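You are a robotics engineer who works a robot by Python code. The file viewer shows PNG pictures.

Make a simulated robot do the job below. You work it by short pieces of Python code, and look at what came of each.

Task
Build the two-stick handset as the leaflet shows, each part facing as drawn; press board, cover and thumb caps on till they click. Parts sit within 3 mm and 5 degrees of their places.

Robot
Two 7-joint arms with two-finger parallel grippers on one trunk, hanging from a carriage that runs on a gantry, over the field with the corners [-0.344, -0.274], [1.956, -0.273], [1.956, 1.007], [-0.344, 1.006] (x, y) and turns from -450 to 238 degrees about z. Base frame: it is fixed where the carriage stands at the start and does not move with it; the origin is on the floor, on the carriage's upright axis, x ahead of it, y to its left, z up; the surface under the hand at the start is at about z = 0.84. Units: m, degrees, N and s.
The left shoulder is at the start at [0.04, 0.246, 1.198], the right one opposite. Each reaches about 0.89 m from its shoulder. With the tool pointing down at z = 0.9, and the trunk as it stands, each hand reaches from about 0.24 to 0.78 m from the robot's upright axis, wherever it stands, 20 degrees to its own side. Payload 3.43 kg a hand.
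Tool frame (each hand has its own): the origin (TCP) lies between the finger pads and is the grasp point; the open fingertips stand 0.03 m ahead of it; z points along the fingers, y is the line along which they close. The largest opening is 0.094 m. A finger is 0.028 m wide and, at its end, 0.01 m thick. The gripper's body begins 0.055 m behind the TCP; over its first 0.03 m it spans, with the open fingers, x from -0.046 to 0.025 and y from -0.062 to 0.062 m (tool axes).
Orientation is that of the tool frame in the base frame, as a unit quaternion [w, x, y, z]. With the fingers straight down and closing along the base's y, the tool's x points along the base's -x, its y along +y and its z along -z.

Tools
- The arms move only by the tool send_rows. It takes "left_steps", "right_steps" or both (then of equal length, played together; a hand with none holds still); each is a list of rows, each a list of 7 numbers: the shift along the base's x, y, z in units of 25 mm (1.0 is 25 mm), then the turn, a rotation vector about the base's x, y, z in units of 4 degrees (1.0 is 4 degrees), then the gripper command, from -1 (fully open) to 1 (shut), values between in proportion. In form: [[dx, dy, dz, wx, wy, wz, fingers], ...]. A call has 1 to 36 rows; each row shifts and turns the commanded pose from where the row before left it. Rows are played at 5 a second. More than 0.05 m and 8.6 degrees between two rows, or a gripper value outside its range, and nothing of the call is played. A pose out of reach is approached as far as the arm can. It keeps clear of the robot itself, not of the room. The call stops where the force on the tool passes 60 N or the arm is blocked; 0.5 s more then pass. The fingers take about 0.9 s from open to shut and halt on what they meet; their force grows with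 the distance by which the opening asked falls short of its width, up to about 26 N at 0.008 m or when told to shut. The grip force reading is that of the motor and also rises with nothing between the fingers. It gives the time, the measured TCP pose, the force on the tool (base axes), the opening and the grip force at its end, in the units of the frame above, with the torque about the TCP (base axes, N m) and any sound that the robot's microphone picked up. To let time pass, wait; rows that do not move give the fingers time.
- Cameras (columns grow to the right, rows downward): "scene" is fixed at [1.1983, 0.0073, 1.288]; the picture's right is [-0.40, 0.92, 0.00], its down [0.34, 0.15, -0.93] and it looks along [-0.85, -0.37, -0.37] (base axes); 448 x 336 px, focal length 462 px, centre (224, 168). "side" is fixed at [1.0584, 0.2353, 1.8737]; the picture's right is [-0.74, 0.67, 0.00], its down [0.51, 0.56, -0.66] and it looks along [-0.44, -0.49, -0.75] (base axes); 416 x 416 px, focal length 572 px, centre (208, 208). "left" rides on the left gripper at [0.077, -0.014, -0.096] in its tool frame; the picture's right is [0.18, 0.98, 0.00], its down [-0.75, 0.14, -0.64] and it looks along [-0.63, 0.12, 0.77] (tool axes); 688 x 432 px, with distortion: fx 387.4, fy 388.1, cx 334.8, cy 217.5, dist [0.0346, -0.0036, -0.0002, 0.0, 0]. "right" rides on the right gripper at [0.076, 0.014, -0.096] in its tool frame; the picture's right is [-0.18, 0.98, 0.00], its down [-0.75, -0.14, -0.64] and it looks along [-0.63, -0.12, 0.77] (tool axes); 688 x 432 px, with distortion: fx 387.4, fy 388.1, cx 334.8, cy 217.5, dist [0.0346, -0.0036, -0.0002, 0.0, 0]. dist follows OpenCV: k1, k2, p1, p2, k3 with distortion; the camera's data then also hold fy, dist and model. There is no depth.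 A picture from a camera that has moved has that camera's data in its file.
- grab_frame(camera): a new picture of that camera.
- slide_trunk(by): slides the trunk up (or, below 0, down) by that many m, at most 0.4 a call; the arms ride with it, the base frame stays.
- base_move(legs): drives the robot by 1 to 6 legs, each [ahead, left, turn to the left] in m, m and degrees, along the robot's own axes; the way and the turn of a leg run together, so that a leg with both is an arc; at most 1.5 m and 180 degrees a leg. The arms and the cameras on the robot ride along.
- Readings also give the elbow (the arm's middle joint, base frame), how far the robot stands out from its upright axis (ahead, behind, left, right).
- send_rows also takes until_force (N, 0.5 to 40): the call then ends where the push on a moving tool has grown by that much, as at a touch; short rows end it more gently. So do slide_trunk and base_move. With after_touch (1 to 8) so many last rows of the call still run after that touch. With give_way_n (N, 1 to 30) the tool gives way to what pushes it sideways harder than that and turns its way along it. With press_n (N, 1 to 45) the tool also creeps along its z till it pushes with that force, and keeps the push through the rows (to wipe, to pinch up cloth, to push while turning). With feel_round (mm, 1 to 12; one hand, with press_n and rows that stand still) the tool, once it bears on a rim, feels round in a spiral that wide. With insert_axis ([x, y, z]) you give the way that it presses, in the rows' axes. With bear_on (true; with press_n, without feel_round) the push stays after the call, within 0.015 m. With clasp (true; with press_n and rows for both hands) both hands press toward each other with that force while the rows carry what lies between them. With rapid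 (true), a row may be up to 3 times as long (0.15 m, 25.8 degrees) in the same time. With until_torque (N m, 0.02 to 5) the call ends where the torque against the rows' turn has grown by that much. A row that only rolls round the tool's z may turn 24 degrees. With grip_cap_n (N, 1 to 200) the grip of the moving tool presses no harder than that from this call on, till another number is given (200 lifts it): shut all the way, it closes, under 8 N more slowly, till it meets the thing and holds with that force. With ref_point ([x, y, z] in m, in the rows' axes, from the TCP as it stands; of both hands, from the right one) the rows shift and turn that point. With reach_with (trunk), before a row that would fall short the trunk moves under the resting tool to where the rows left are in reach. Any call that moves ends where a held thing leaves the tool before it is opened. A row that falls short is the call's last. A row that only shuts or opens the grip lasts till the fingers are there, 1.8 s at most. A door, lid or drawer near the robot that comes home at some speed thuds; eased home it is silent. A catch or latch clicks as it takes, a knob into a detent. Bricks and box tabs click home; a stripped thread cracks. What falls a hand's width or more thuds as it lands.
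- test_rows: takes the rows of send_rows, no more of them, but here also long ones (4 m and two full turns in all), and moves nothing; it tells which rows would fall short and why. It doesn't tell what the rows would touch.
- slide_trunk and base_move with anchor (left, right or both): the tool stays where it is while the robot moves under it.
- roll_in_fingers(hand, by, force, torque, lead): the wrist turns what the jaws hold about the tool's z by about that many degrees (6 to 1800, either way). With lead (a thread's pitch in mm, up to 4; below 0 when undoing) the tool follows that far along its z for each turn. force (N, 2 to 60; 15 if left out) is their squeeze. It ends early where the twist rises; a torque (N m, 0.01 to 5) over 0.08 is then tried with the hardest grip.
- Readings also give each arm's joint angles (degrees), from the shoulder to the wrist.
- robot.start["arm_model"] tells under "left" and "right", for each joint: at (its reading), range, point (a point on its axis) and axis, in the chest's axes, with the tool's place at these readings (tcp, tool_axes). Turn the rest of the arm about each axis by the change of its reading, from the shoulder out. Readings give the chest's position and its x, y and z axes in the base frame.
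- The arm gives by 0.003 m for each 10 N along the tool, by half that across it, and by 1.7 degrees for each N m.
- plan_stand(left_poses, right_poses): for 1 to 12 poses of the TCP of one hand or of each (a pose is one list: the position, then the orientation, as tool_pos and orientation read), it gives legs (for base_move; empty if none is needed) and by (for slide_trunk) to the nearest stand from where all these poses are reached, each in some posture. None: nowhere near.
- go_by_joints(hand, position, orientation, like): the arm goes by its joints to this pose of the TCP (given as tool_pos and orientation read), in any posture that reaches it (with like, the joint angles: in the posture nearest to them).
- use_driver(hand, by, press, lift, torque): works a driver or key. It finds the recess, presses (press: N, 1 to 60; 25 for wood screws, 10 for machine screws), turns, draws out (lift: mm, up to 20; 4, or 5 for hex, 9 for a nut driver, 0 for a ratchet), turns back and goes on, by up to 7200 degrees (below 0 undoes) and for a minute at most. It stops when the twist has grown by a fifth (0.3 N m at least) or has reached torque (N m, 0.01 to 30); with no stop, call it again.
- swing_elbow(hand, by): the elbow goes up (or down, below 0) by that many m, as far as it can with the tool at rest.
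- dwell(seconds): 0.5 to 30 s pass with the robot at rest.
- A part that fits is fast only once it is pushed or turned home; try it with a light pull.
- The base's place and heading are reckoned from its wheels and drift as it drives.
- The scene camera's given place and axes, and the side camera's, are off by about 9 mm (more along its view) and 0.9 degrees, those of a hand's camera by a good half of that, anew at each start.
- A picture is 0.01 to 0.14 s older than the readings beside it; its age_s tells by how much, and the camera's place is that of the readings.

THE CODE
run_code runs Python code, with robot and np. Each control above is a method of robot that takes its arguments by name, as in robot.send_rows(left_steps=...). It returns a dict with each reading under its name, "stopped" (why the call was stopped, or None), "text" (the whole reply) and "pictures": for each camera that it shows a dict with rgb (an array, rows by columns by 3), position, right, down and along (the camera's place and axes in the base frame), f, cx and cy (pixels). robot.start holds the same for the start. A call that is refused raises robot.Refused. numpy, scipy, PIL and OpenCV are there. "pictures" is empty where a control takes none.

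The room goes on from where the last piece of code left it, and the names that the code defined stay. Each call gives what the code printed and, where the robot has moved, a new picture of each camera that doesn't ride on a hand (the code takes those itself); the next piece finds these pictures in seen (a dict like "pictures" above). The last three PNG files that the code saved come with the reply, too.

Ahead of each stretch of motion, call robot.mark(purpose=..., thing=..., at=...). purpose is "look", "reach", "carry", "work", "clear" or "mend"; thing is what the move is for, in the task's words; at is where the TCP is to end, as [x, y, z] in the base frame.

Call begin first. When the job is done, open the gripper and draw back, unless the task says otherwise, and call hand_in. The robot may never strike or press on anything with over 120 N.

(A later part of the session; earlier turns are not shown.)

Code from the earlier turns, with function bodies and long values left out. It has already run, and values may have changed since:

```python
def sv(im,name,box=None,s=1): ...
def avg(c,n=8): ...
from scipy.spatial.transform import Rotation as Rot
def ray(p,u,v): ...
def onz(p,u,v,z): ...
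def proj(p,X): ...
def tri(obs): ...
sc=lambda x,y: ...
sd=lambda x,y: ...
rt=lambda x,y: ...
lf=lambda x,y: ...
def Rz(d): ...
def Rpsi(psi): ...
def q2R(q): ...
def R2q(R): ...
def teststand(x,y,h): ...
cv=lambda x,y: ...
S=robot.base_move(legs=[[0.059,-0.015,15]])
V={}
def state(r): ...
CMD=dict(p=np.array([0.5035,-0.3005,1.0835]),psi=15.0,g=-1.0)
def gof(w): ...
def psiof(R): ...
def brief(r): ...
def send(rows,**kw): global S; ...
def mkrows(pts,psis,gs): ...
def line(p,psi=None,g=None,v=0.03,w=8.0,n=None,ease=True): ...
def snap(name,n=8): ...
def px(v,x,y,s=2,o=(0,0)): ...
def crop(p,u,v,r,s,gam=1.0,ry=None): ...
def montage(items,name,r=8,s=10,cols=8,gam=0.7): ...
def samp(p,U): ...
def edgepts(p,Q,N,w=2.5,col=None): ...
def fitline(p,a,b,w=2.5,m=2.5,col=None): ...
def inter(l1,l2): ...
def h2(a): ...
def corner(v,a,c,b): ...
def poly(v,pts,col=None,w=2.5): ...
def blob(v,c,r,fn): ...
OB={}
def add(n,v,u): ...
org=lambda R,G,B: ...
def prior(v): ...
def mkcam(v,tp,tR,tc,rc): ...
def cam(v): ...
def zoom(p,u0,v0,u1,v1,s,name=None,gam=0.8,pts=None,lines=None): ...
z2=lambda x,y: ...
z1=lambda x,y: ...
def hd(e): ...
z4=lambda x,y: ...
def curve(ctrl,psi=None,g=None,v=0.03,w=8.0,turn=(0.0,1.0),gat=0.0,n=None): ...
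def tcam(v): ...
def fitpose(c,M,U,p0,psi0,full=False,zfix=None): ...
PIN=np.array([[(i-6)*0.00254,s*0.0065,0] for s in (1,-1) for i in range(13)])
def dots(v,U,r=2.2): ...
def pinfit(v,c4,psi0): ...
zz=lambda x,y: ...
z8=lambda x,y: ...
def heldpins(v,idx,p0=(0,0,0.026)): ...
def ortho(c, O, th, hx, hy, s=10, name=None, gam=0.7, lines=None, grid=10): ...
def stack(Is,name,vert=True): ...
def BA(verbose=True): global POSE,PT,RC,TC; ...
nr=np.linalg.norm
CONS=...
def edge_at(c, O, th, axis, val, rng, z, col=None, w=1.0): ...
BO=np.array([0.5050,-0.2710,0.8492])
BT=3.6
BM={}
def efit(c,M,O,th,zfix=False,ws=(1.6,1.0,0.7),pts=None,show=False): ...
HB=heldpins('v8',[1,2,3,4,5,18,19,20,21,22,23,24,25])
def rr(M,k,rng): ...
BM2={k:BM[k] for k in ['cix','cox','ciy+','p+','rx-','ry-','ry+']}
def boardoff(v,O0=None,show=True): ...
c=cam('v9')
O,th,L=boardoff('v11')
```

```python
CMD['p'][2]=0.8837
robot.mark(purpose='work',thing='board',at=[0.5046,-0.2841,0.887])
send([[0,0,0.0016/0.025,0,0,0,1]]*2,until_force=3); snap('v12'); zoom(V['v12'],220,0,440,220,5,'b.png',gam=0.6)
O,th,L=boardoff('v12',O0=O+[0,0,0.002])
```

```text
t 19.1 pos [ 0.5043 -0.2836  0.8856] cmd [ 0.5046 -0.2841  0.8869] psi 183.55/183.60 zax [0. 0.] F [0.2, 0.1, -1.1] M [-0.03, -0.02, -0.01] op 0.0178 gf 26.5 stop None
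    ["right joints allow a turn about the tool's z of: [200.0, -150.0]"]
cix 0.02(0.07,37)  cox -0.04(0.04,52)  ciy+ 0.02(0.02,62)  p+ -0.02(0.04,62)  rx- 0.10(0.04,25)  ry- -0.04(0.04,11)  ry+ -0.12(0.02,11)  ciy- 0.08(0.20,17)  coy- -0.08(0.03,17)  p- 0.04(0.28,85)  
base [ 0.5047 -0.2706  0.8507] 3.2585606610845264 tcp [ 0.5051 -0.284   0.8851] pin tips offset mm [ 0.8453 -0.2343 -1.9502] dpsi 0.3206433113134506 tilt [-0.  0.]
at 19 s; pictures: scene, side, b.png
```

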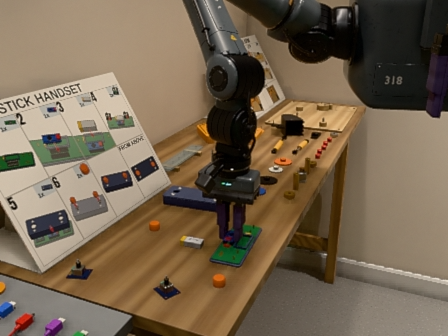

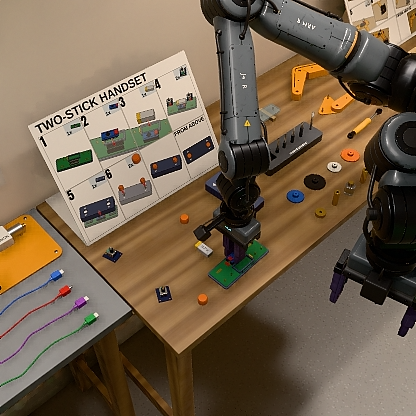

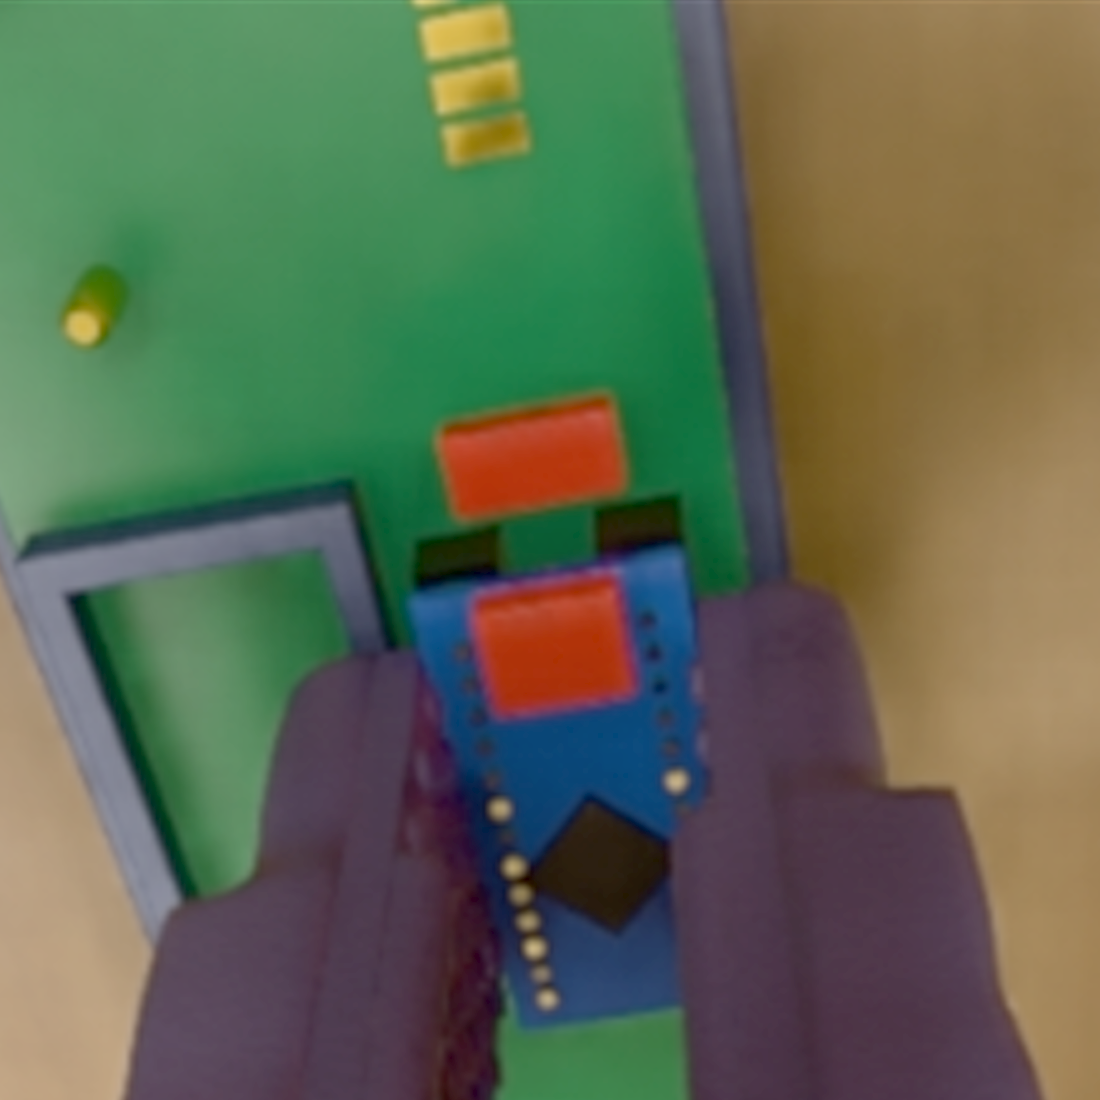

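```python
c=np.array([onz(cam('v1'),*h2(a),0.848) for a in [(498,98),(602,98),(603,143),(501,143)]]); e=c[1]-c[0]+c[2]-c[3]
print(c.mean(0),hd(e),nr(e)/2,nr(c[3]-c[0]+c[2]-c[1])/2); bc=c.mean(0); bps=hd(e)+90
robot.mark(purpose='clear',thing='board',at=[0.5046,-0.2841,0.8835])
send([[0,0,-0.0018/0.025,0,0,0,1]]*2+[[0,0,0,0,0,0,gof(0.032)]])
robot.mark(purpose='reach',thing='battery',at=[bc[0],bc[1],0.873])
p=CMD['p']
send(curve([[p[0],p[1],0.925],[bc[0],bc[1]+0.01,0.925],[bc[0],bc[1],0.905]],bps,gof(0.056),v=0.022,gat=0.15)); sv(snap('v13'),'a.png',None,2)
ortho(cam('v13'),[bc[0],bc[1],0.848],bps-90,30,20,18,'b.png')
```

```text
[ 0.5376 -0.3505  0.848 ] 94.70422202205123 0.04262389899850955 0.017990864355673663
t 20.1 pos [ 0.5043 -0.2849  0.8825] cmd [ 0.5046 -0.2841  0.8833] psi 183.55/183.60 zax [0. 0.] F [-0.5, -0.1, -0.3] M [-0.01, -0.02, -0.04] op 0.0322 gf 0.1 stop None
    ["right joints allow a turn about the tool's z of: [200.0, -150.0]"]
t 21.7 pos [ 0.5359 -0.3503  0.905 ] cmd [ 0.5376 -0.3505  0.905 ] psi 184.47/184.70 zax [-0.0002  0.004 ] F [0.2, 0.8, -0.3] M [-0.01, -0.01, -0.03] op 0.056 gf 0.1 stop None
    ["right joints allow a turn about the tool's z of: [210.0, -140.0]"]
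at 22 s; pictures: scene, side, a.png, b.png
```

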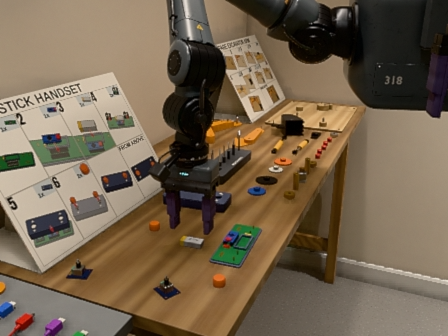

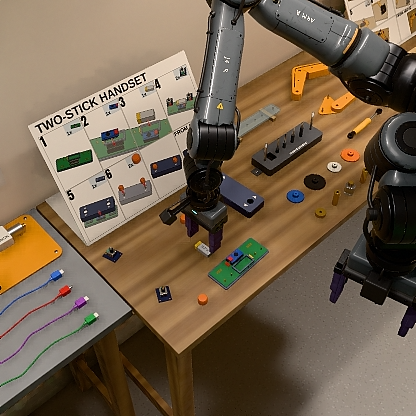

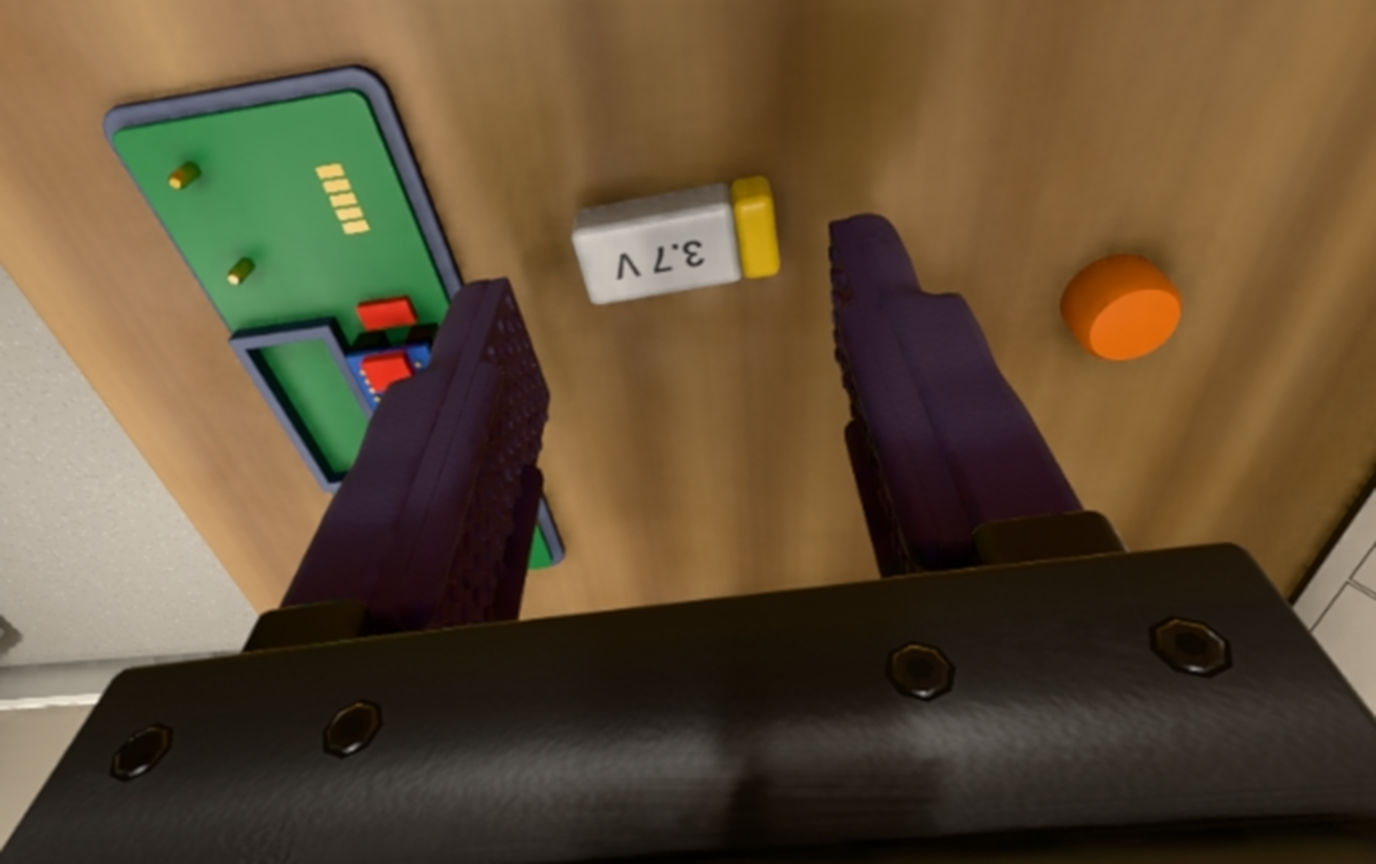

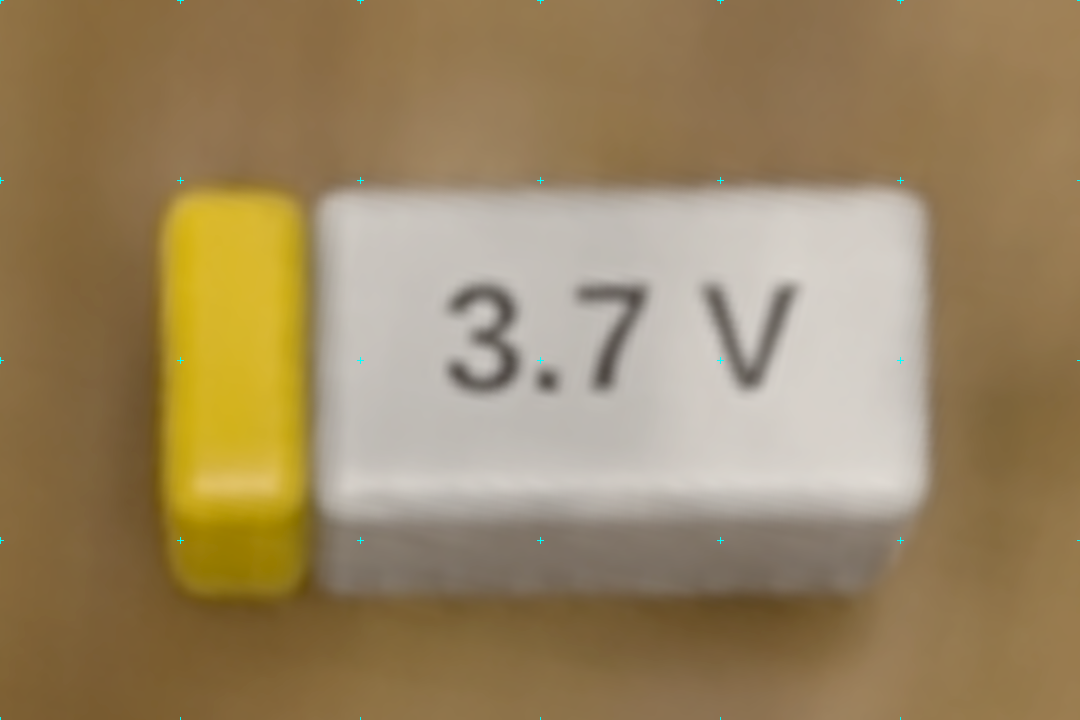

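```python
def darkdot(v,u,r=2.2):
    p=V[v]; g=np.stack(np.meshgrid(np.arange(-r,r+.01,.2),np.arange(-r,r+.01,.2)),-1).reshape(-1,2); g=g[nr(g,axis=1)<=r]; u=np.array(u,float)
    for it in range(8):
        I=-samp(p,u+g).mean(1); W=np.clip(I-np.percentile(I,45),0,None); u=u+(W[:,None]*g).sum(0)/W.sum()
    return u
for n,a in [('pg4',(175,182)),('pg3',(234,279)),('pad',(342,199)),('red',(387,316)),('cr_i++',(246,348)),('cr_o',(330,325))]: add(n,'v13',h2(a))
for n in ['pg4','pg3']: OB[n]['v13']=dots('v13',[OB[n]['v13']],3)[0]
add('capA','v13',blob('v13',(1121,307),34,org))
W=np.array([bc[0],bc[1],0.848])+Rz(bps-90).apply([0.0116,-0.001,0])
for v in ['v1','v8','v13']: add('batV',v,proj(cam(v),W)[0])
montage([(n+' '+v,V[v],*u) for n in OB for v,u in OB[n].items() if v=='v13' or n=='batV'],'a.png',r=14,s=8,cols=5)
stack([ortho(cam(v),[bc[0],bc[1],0.848],bps-90,30,16,10) for v in ['v1','v8','v13']],'b.png')
```

```text
at 22 s; pictures: a.png, b.png
```

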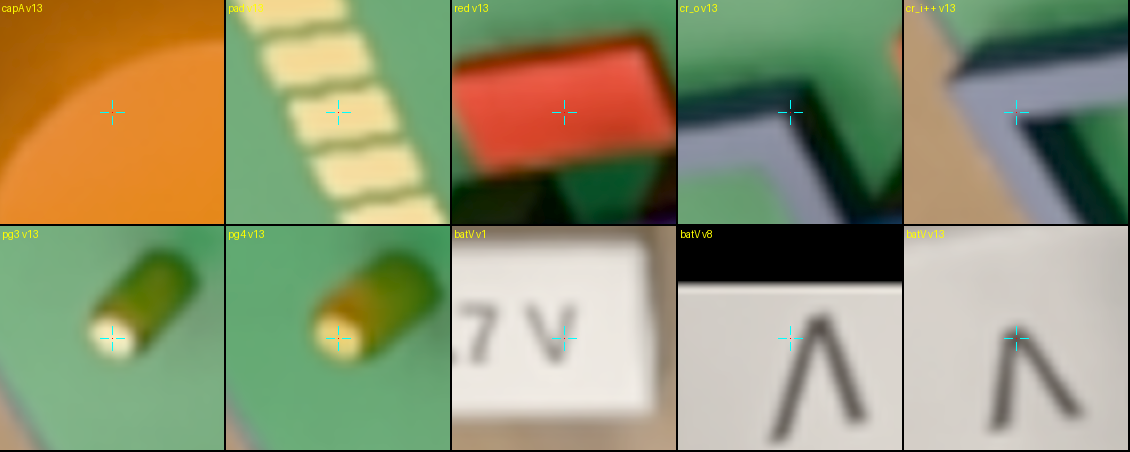

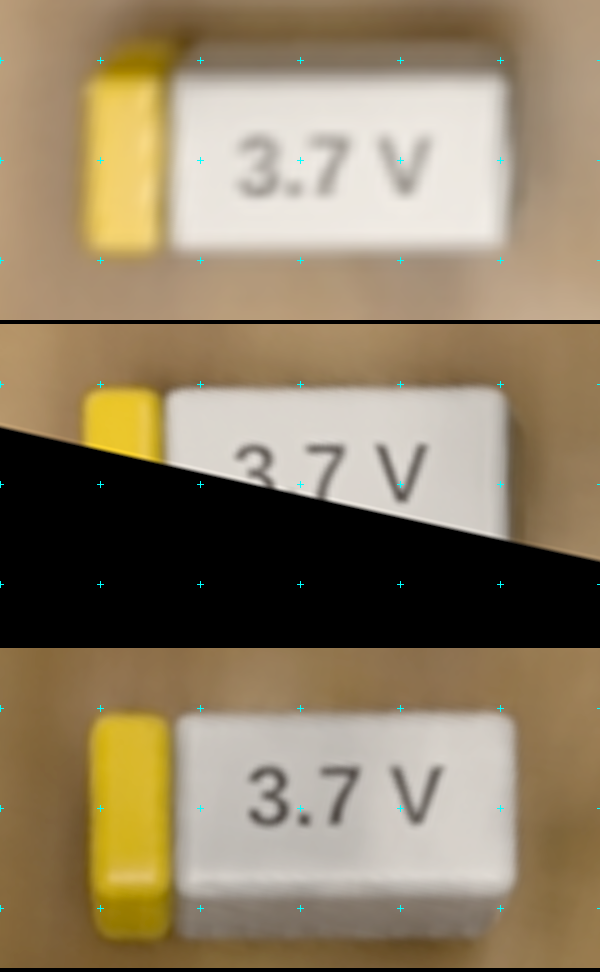

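```python
for n in ['pg4','pg3','pad','red','cr_i++','cr_o']: add(n+'_b','v13',OB[n].pop('v13'))
OB['cr_o_b']['v13']+=[-1,.7];OB['cr_i++_b']['v13']+=[0,.8];OB['pad_b']['v13']+=[.6,.8];OB['red_b']['v13']+=[-.3,-.4]
OB['batV']['v1']+=[-1.5,2.4];OB['batV']['v8']+=[3.7,-2.0]
robot.mark(purpose='reach',thing='battery',at=[0.5372,-0.3505,0.876])
send(line([0.5372,-0.3505,0.8758],185.0,v=0.012)); zoom(snap('v14'),200,60,480,240,4,'a.png')
ortho(cam('v14'),[bc[0],bc[1],0.8505],bps-90,30,20,14,'b.png'); print(prior('v14')[0],prior('v13')[0])
```

```text
t 22.9 pos [ 0.5374 -0.3494  0.8781] cmd [ 0.5372 -0.3505  0.8758] psi 184.93/185.00 zax [0.004  0.0002] F [-1.3, -0.3, 0.1] M [-0.01, 0.02, 0.04] op 0.056 gf 0.0 stop None
    ["right joints allow a turn about the tool's z of: [220.0, -140.0]"]
[ 0.5375 -0.3504  0.877 ] [ 0.5363 -0.3509  0.9049]
at 23 s; pictures: scene, side, a.png, b.png
```

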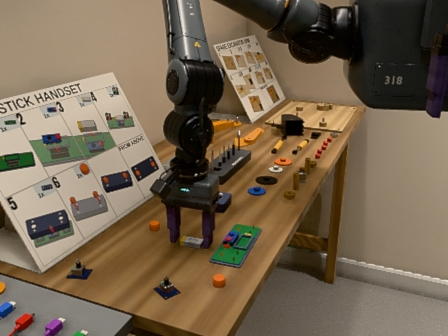

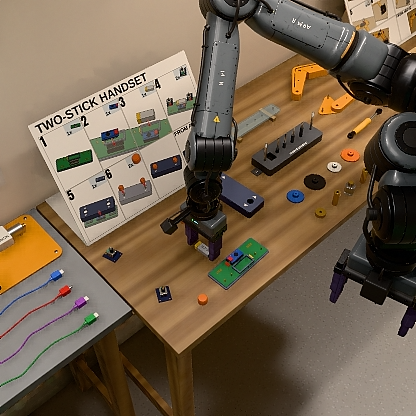

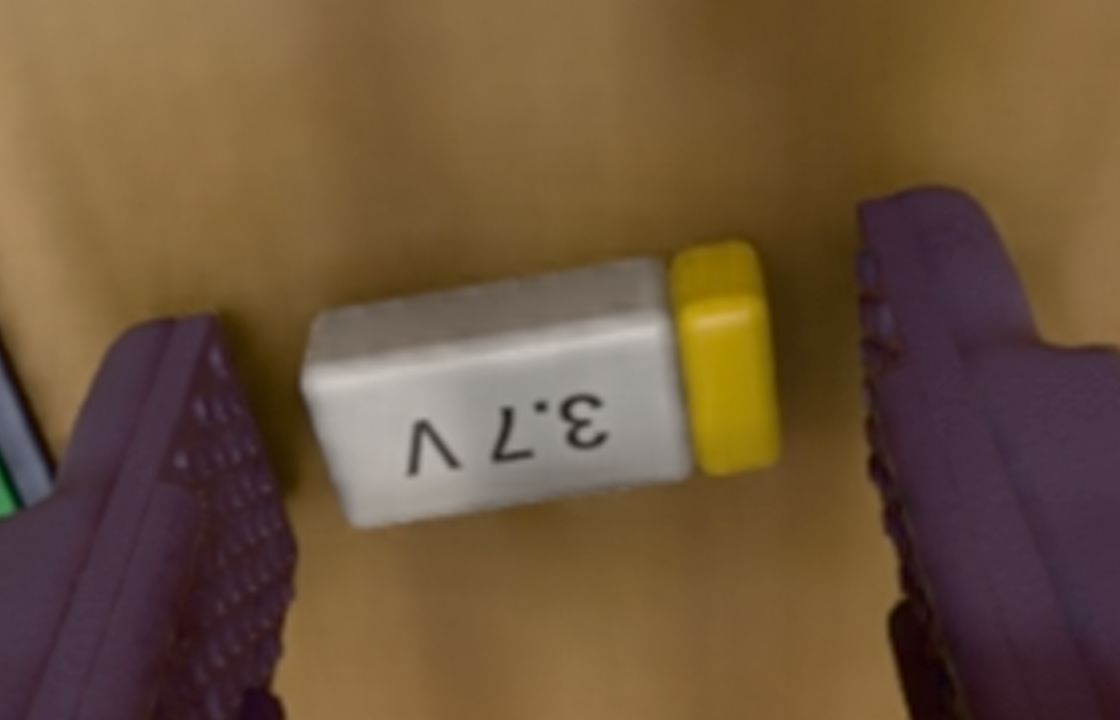

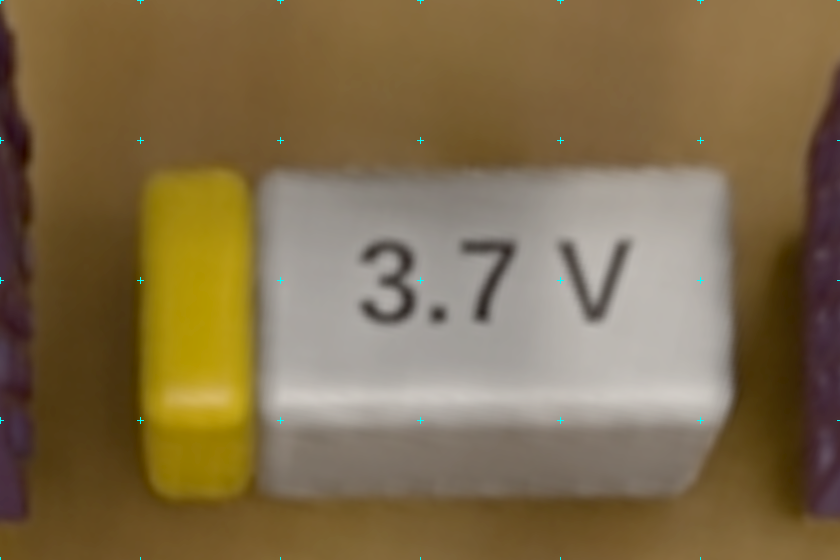

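```python
send([[0,0,-0.0007/0.025,0,0,0,gof(0.056)],[0,0,0,0,0,0,1]],grip_cap_n=15); snap('v15')
assert 0.037<S['right_opening']<0.044
robot.mark(purpose='carry',thing='battery',at=[0.5042,-0.2585,0.882])
p=CMD['p']
send(curve([[p[0],p[1],0.94],[0.515,-0.29,0.95],[0.5042,-0.2585,0.935]],93.4,turn=(0.12,1))); sv(snap('v16'),'a.png',None,2)
ortho(cam('v16'),BO,3.4,80,35,9,'b.png')
```

```text
t 24.6 pos [ 0.5365 -0.3509  0.874 ] cmd [ 0.5372 -0.3505  0.8751] psi 184.93/185.00 zax [0.0039 0.0022] F [-0.2, 0.1, 1.2] M [-0.02, 0.0, 0.02] op 0.0413 gf 14.9 stop None
    ["right joints allow a turn about the tool's z of: [220.0, -140.0]"]
t 27.9 pos [ 0.5055 -0.258   0.9341] cmd [ 0.5042 -0.2585  0.935 ] psi 93.49/93.40 zax [0.0014 0.0015] F [1.0, -0.5, 0.0] M [0.06, -0.02, 0.01] op 0.0413 gf 15.4 stop None
    ["right joints allow a turn about the tool's z of: [100.0, -240.0]"]
at 28 s; pictures: scene, side, a.png, b.png
```

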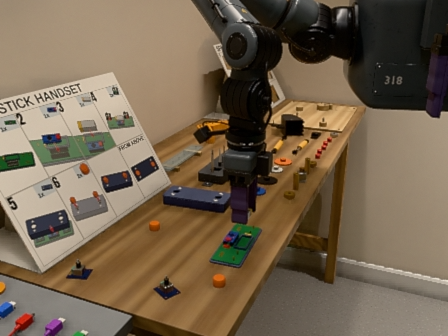

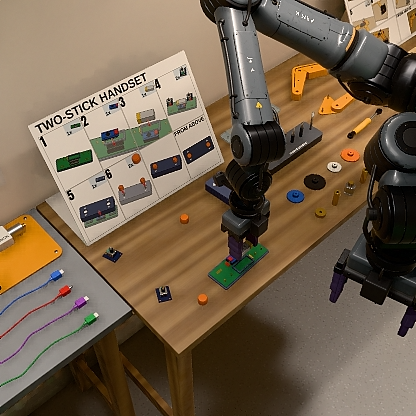

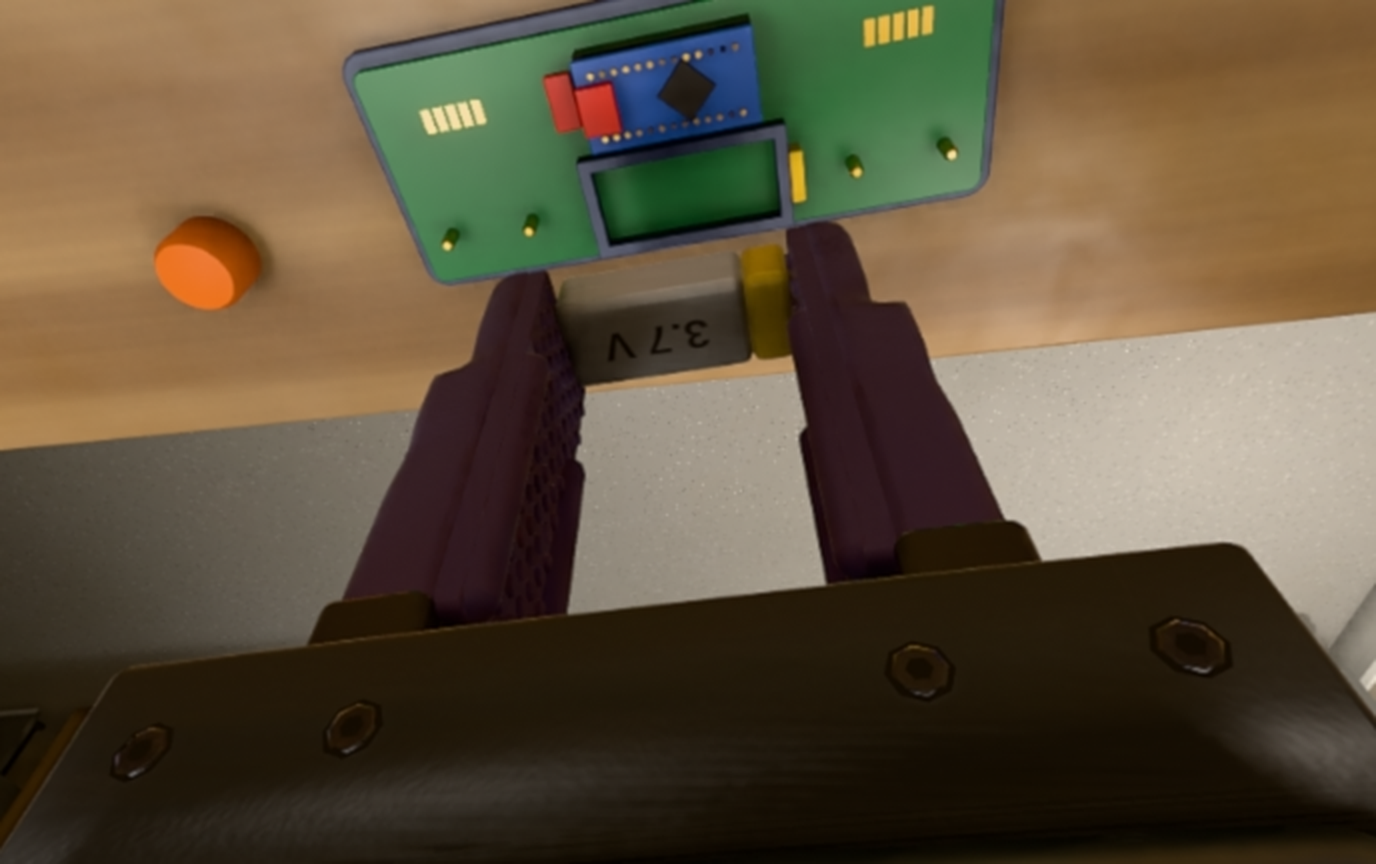

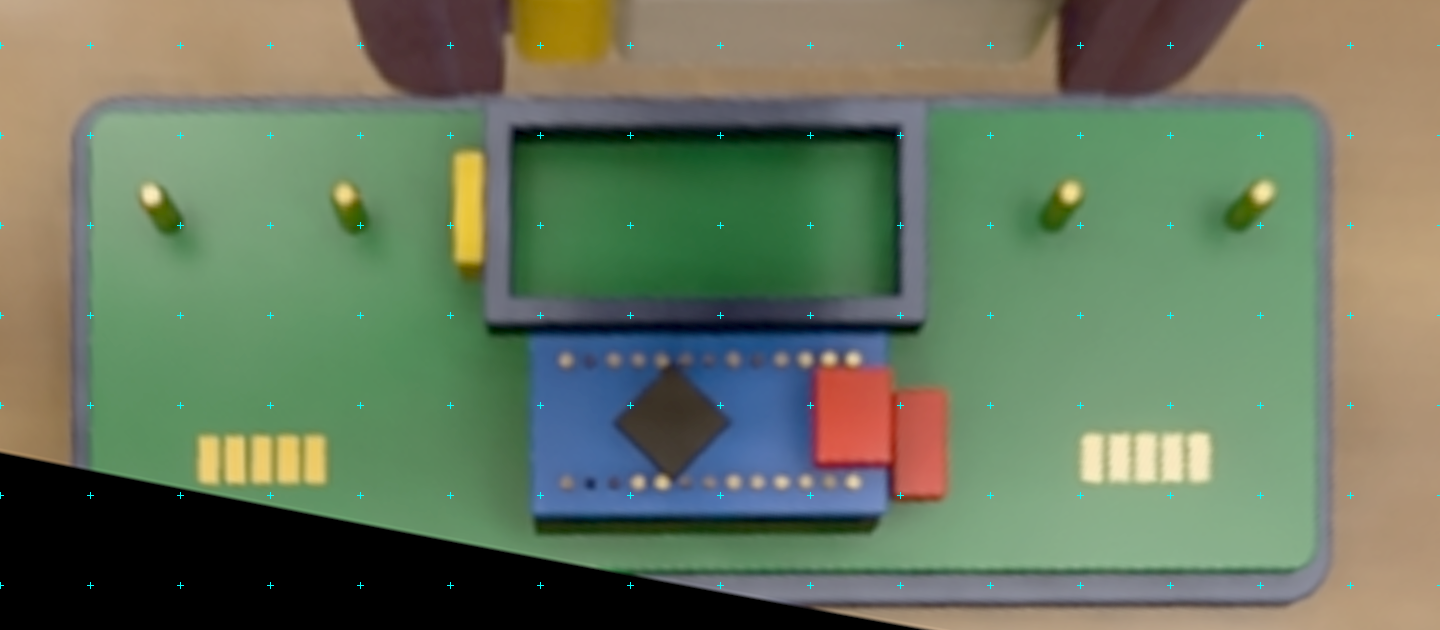

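```python
def fromortho(c,O,th,hx,hy,s,x,y): return proj(c,np.array(O)+Rz(th).apply([(x/s-hx)*1e-3,(hy-y/s)*1e-3,0]))[0]
c16=cam('v16'); fo=lambda x,y:fromortho(c16,BO,3.4,80,35,9,x,y)
for n,a in [('pg1',(151,193)),('pg2',(343,192)),('pg3',(1071,191)),('pg4',(1263,190))]: add(n+'_b','v16',dots('v16',[fo(*a)],2.8)[0])
for n,a in [('pjA',(853,481)),('pjB',(566,482)),('pjC',(565,359)),('pjD',(853,358))]: add(n+'_b','v16',dots('v16',[fo(*a)],2.0)[0])
for n,a in [('pad',(1146,458)),('padL',(262,460)),('cr_o',(925,321)),('cr_i++',(901,125)),('cr_i+-',(900,297)),('cr_i-+',(510,126)),('cr_i--',(510,298))]: add(n+'_b','v16',fo(*a))
add('capB','v16',blob('v16',(208,262),32,org))
for n,a in [('pg3',(83,326)),('pad',(465,32)),('cr_o',(350,503)),('cr_i++',(66,597)),('cr_i+-',(321,546)),('red',(533,460))]: add(n+'_b','v11',z8(*a))
Fy=Rot.from_euler('y',180,degrees=True); Uh=proj(tcam('v8'),HB[0]+Rz(HB[1]).apply(Fy.apply(PIN)))
for n,i in [('pjA',0),('pjB',12),('pjC',25),('pjD',13)]: add(n+'_b','v11',Uh[i])
add('batV','v14',(200+419/4,60+424/4))
CONS+=[lambda X:[(nr(X('pjA_b')-X('pjB_b'))-30.48)/.02,(nr(X('pjC_b')-X('pjD_b'))-30.48)/.02]+[(X(n+'_b')[2]-X('pjA_b')[2])/.05 for n in ['pjB','pjC','pjD']]
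 +[(X(n+'_b')[2]-X('cr_o_b')[2])/.05 for n in ['cr_i++','cr_i+-']]+[(X('pg3_b')[2]-X('pg4_b')[2])/.05,(X('pg3_b')[2]-X('pg3')[2])/.05,(X('pad_b')[2]-X('pad')[2])/.05,(X('cr_o_b')[2]-X('cr_o')[2])/.1]]
BA()
```

```text
cost 52.013646726331075 x [-0.0863 -0.5695  1.1367  5.0594 -1.4065  0.8132  0.588   0.8027 -0.0253  0.6708] sd [0.4245 0.281  0.9989 1.4321 1.6793 1.7636 0.2497 0.2043 0.6903 0.5285]
start [ 0.2786  0.7574  0.0547  0.173  -0.075   1.1693]
v1 [-0.1192 -0.2318 -0.3788 -0.746   0.1813  0.6879]
v11 [-0.9109  0.0806 -0.212   0.1373 -0.4199  0.0648]
v13 [ 0.278   0.4024  0.1846  0.2517 -0.17   -0.1898]
v14 [-0.1771 -0.9218  0.0015 -0.152   0.0391  0.0091]
v16 [-0.0244  0.0269 -0.3695 -0.2332  0.314  -0.0561]
v2 [-0.094  -0.5416 -0.0224  0.4925  0.6616 -4.0426]
v3 [0.2656 0.0705 0.5888 0.5657 0.3261 0.6371]
v4 [-0.0011  1.0543 -0.3893 -0.1218  0.266   1.0574]
v5b [-0.6506 -0.3136  1.0957  0.513   0.6621 -0.1047]
v6 [ 0.6935 -0.0883 -0.1303  0.8791 -1.1349 -0.0673]
v7 [-0.4082  0.3502  0.2426  0.1889  0.0469  0.3618]
v8 [ 1.8842  0.0787 -0.2564 -0.0178 -0.6266 -0.4117]
tc [ 0.7457 -0.1957  0.8386]
bl0 [ 0.701  -0.4416  0.8465]
bl1 [ 0.6748 -0.4134  0.8474]
bl2 [ 0.6888 -0.4007  0.8473]
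sb0 [ 0.6835 -0.3461  0.8398]
sb1 [ 0.6574 -0.3322  0.8398]
sb2 [ 0.6745 -0.2994  0.8395]
sb3 [ 0.7004 -0.3133  0.8399]
capB [ 0.6289 -0.2536  0.8447]
capA [ 0.5107 -0.4482  0.8448]
pad [ 0.556  -0.2817  0.8457]
spad [ 0.6724 -0.3359  0.8406]
usb [ 0.8171 -0.3749  0.8452]
gc [ 0.7519 -0.3401  0.8352]
red [ 0.5299 -0.2824  0.8486]
chip [ 0.6922 -0.4181  0.8481]
cr_o [ 0.5293 -0.2696  0.8502]
cr_i++ [ 0.5252 -0.2483  0.8502]
cr_i+- [ 0.5264 -0.2668  0.8502]
h1- [ 0.5256 -0.2922  0.8504]
h1+ [ 0.5253 -0.2862  0.8504]
h2- [ 0.5248 -0.2793  0.8504]
h2+ [ 0.5245 -0.2732  0.8504]
pg3 [ 0.5439 -0.2556  0.8524]
pg4 [ 0.5647 -0.2543  0.8524]
pinA [ 0.7004 -0.4365  0.8489]
pinB [ 0.6797 -0.4142  0.8489]
pinC [ 0.6893 -0.4053  0.8488]
pinD [ 0.71   -0.4277  0.8489]
pjD [ 0.6638 -0.3925  0.8489]
pjC [ 0.6449 -0.3686  0.8489]
pjB [ 0.6347 -0.3766  0.8489]
sa [ 0.68   -0.4693  0.8457]
sa2 [ 0.7052 -0.4602  0.84  ]
batV [ 0.539  -0.3391  0.8521]
pg4_b [ 0.5629 -0.2546  0.8524]
pg3_b [ 0.5419 -0.2559  0.8524]
pad_b [ 0.554  -0.2823  0.8457]
red_b [ 0.5281 -0.2829  0.8482]
cr_i++_b [ 0.5232 -0.2486  0.8502]
cr_o_b [ 0.5275 -0.27    0.8502]
pjA_b [ 0.5196 -0.2898  0.8571]
pjB_b [ 0.4892 -0.2917  0.8571]
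pjC_b [ 0.4884 -0.2787  0.8571]
pjD_b [ 0.5188 -0.2768  0.8571]
cr_i+-_b [ 0.5246 -0.2675  0.8502]
at 28 s; pictures: none, as the robot has not moved
```

```python
c16=cam('v16'); ZH={'pg':0.8524,'pa':0.8457,'cr':0.8502,'pj':0.8571}
W={n[:-2]:onz(c16,*OB[n]['v16'],ZH[n[:2]]) for n in OB if n.endswith('_b') and 'v16' in OB[n]}
BT=hd(W['pg4']-W['pg1']+W['pad']-W['padL']); BO=(W['pg4']+W['pg1']+W['pg2']+W['pg3'])/4-Rz(BT).apply([0,0.013,0]); BO[2]=0.8457
BP={n:Rz(-BT).apply(X-BO)*1e3 for n,X in W.items()}; print(BO,BT)
for n in BP: print(n,BP[n])
GB=np.array([-.6,1,-.6])
for k,e in {'p-':('y',-26,(-10,60),0,(0,1,0)),'p+':('y',26,(30,60),0,-GB),'p+2':('y',26,(-60,-30),0,-GB),'px-':('x',-69.5,(-10,20),0,GB),'px+':('x',69.5,(-20,20),0,-GB),'tx+':('x',72,(-20,20),-2,(1,0,0)),'tx-':('x',-72,(-10,20),-2,(-1,0,0))}.items():
    t,m,g,ok=edge_at(c16,BO,BT,*e,w=1.5); print(k,'%7.2f sd %.2f slope %5.2f'%(np.median(m),m.std(),np.degrees(np.polyfit(t,m,1)[0])))
# battery in tool frame
def hcam(v): return mkcam(v,np.zeros(3),Rpsi(90),TC,RC)   # upright hand frame: camera on -y side
print(POSE['v14'][1].inv().apply(PT['batV']-POSE['v14'][0]))
stack([ortho(hcam(v),[0,0,-0.0235],0,30,18,14,gam=0.5) for v in ['v14','v16']],'a.png')
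```

```text
[ 0.5033 -0.2711  0.8457] 3.458770080322668
pg4 [60.5055 12.9895  6.7   ]
pg3 [39.54   13.0106  6.7   ]
pad [ 49.9754 -14.1486   0.    ]
cr_i++ [21.5475 21.36    4.5   ]
cr_o [24.1574 -0.2206  4.5   ]
pg1 [-60.5596  13.0013   6.7   ]
pg2 [-39.4859  12.9986   6.7   ]
pjA [ 15.1632 -19.662   11.4   ]
pjB [-15.3123 -19.6119  11.4   ]
pjC [-15.3309  -6.6871  11.4   ]
pjD [15.1653 -6.6273 11.4   ]
padL [-49.8819 -14.1603   0.    ]
cr_i+- [21.408   2.4279  4.5   ]
cr_i-+ [-21.5205  21.3516   4.5   ]
cr_i-- [-21.5576   2.4144   4.5   ]
p-  -26.58 sd 0.02 slope -0.00
p+   25.40 sd 0.07 slope  0.05
p+2   25.50 sd 0.08 slope -0.23
px-  -69.54 sd 0.07 slope -0.24
px+   69.46 sd 0.06 slope -0.06
tx+   71.97 sd 0.05 slope -0.00
tx-  -72.20 sd 0.07 slope  0.05
[ 0.0027 -0.0121  0.0249]
at 28 s; pictures: a.png
```

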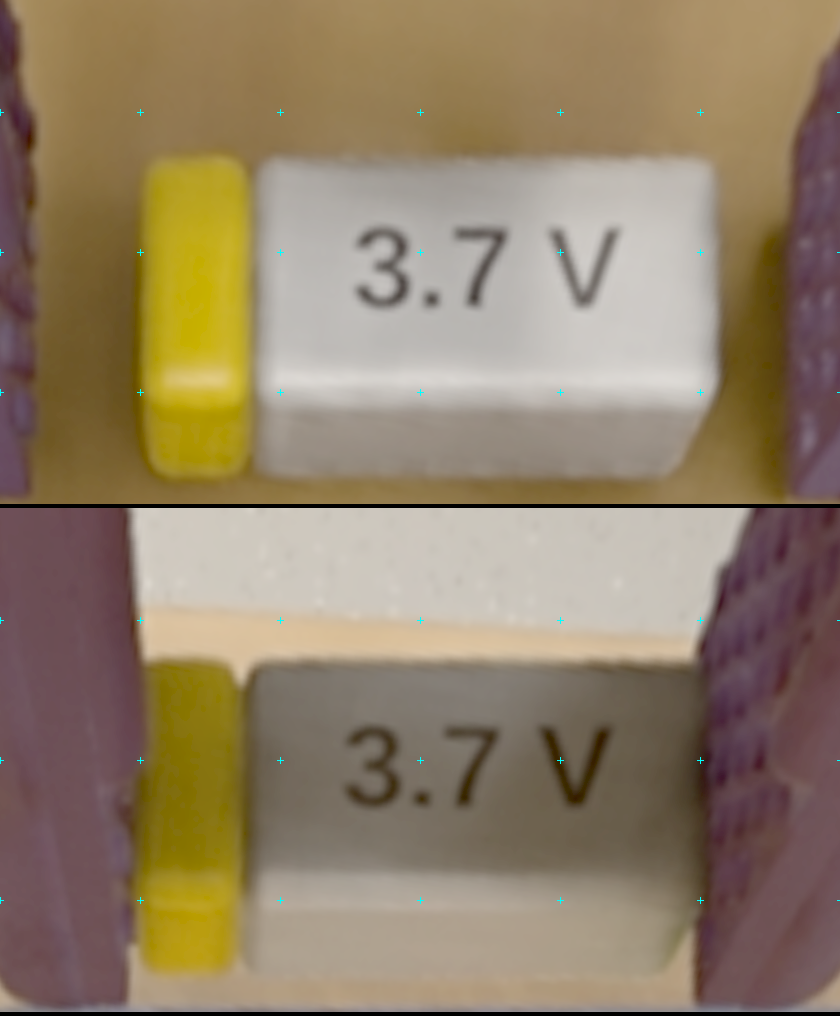

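```python
BO=BO+Rz(BT).apply([0,-0.00055,0]); BP={n:x+[0,0.55,0] for n,x in BP.items()}
GO=np.array([1,0,0])
def padedges(sx):
    M={}; x0=50*sx
    for i in range(5):
        x=x0+(i-2)*3.0
        M['P%d%d-'%(sx,i)]=('x',x-1.15,(-15.6,-11.6),0,GO); M['P%d%d+'%(sx,i)]=('x',x+1.15,(-15.6,-11.6),0,-GO)
        M['Q%d%d-'%(sx,i)]=('y',-16.3,(x-.6,x+.6),0,GO); M['Q%d%d+'%(sx,i)]=('y',-10.9,(x-.6,x+.6),0,-GO)
    return M
def locate(v,names,O=None,th=None,r=4.0):
    c=cam(v); O=BO if O is None else O; th=BT if th is None else th
    M=np.array([BP[n] for n in names])*1e-3; U=proj(c,O+Rz(th).apply(M))
    I=V[v]['rgb'].astype(float); yy,xx=np.mgrid[:432,:688]
    for it in range(3):
        for i,n in enumerate(names):
            if n.startswith('pad'):
                X=onz(c,*U[i],O[2]); g=np.stack(np.meshgrid(np.arange(-9.5,9.51,.1),np.arange(-5,5.01,.1)),-1).reshape(-1,2)*1e-3
                G=Rz(th).apply(np.c_[g,0*g[:,0]]); J=samp(V[v],proj(c,X+G)); Wt=np.clip((J[:,0]/(J[:,1]+1)-0.8)/.2,0,1)
                U[i]=proj(c,X+(Wt[:,None]*G).sum(0)/Wt.sum())[0]
            elif it>0 or not any(m.startswith('pad') for m in names): U[i]=dots(v,[U[i]],r if n.startswith('pg') else 2.2)[0]
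        if it==0:
            k=[i for i,n in enumerate(names) if n.startswith('pad')]
            if k:
                U0=proj(c,O+Rz(th).apply(M)); d=np.mean([onz(c,*U[i],O[2])-onz(c,*U0[i],O[2]) for i in k],0); U=proj(c,O+d+Rz(th).apply(M))
    O2,th2,_,e=fitpose(c,M,U,O,th); print('base',O2,'th %.2f rms %.2f'%(th2,e)); return O2,th2,U
def pose(v): return POSE[v] if v in POSE else prior(v)
def rel(v,O,th,pt):
    tp,tR=pose(v); L=Rz(-th).apply(tp+tR.apply(pt)-O)*1e3; print('point in base mm',L,'dpsi %.2f'%((psiof(tR)-th+45)%90-45),'tilt',tR.apply([0,0,1])[:2],'tcp',tp); return L
O,th,U=locate('v16',['pad','padL','pg1','pg2','pg3','pg4']); rel('v16',O,th,[0.0005,0,0.036])
T=BO+Rz(BT).apply([0,0.01295,0]); T[2]=0.889
send(line(T,93.45,v=0.014)); snap('v17')
O,th,U=locate('v17',['pad','padL','pg1','pg4']); rel('v17',O,th,[0.0005,0,0.036]); zoom(V['v17'],100,0,580,230,3,'a.png',pts=U)
```

```text
base [ 0.5033 -0.2716  0.8457] th 3.46 rms 0.07
point in base mm [ 2.4092 12.6153 52.4667] dpsi 0.02 tilt [0.0009 0.0009] tcp [ 0.5049 -0.2584  0.9342]
t 29.2 pos [ 0.5039 -0.2592  0.8866] cmd [ 0.5025 -0.2588  0.889 ] psi 93.56/93.45 zax [0.0014 0.0015] F [0.9, 0.6, -1.0] M [-0.03, -0.02, -0.01] op 0.0413 gf 15.4 stop None
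    ["right joints allow a turn about the tool's z of: [100.0, -240.0]"]
base [ 0.5045 -0.2727  0.8443] th 3.46 rms 0.16
point in base mm [ 0.7991 12.8704  6.7314] dpsi 0.13 tilt [0.0012 0.0017] tcp [ 0.5044 -0.2593  0.887 ]
at 29 s; pictures: scene, side, a.png
```

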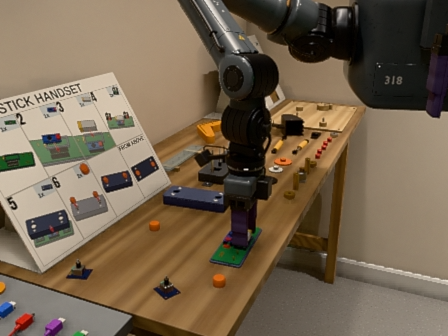

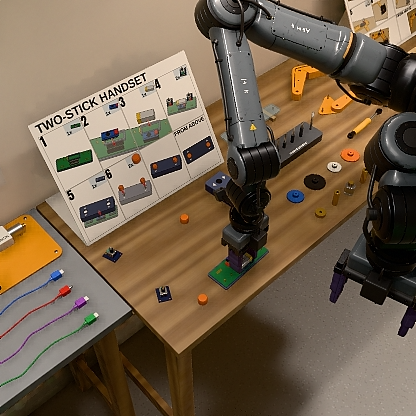

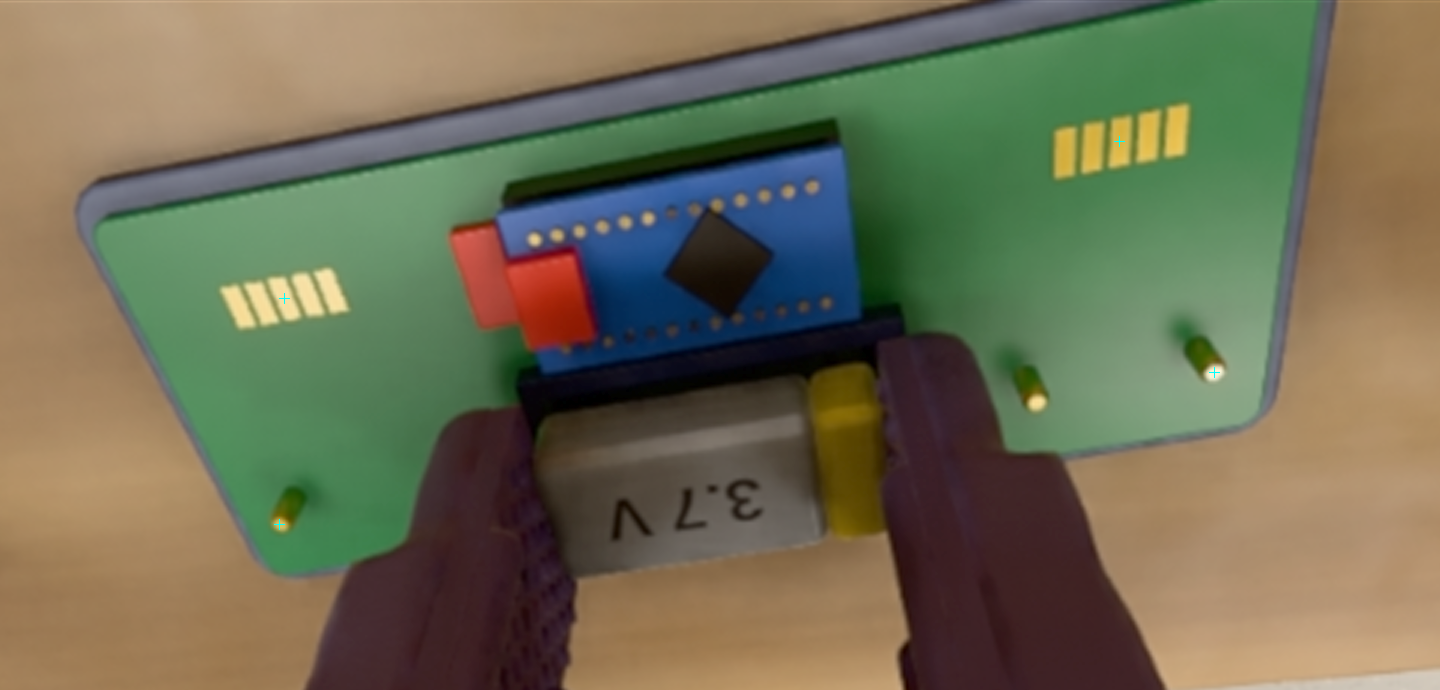

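```python
def row(d,dpsi=0,g=None): return [*(np.array(d)/0.025),0,0,dpsi/4,CMD['g'] if g is None else g]
d=Rz(BT).apply([-0.0008,-0.0004,-0.0006])
send([row(d)]+[row([0,0,-0.0014])]*7,until_force=3); snap('v18')
O,th,U=locate('v18',['pad','padL','pg1','pg4']); rel('v18',O,th,[0.0005,0,0.036]); zoom(V['v18'],200,60,480,230,5,'a.png',pts=U,gam=.6)
```

```text
t 31.0 pos [ 0.5029 -0.2596  0.8818] cmd [ 0.5017 -0.2592  0.8786] psi 93.56/93.45 zax [0.0014 0.0015] F [0.0, 0.2, 0.3] M [-0.02, 0.01, -0.01] op 0.0413 gf 15.3 stop stopped in row 6 (right hand): the force on the tool changed by as much as was asked; the commanded pose now lies on the row's line, as far along as the tool got
    ["right joints allow a turn about the tool's z of: [100.0, -240.0]", "stopped in row 6 (right hand): the force on the tool changed by as much as was asked; the commanded pose now lies on the row's line, as far along as the tool got"]
base [ 0.5031 -0.2727  0.8456] th 3.43 rms 0.17
point in base mm [ 0.0549 12.4502  1.049 ] dpsi 0.16 tilt [0.0013 0.0017] tcp [ 0.5023 -0.2598  0.8827]
at 31 s; pictures: scene, side, a.png
```

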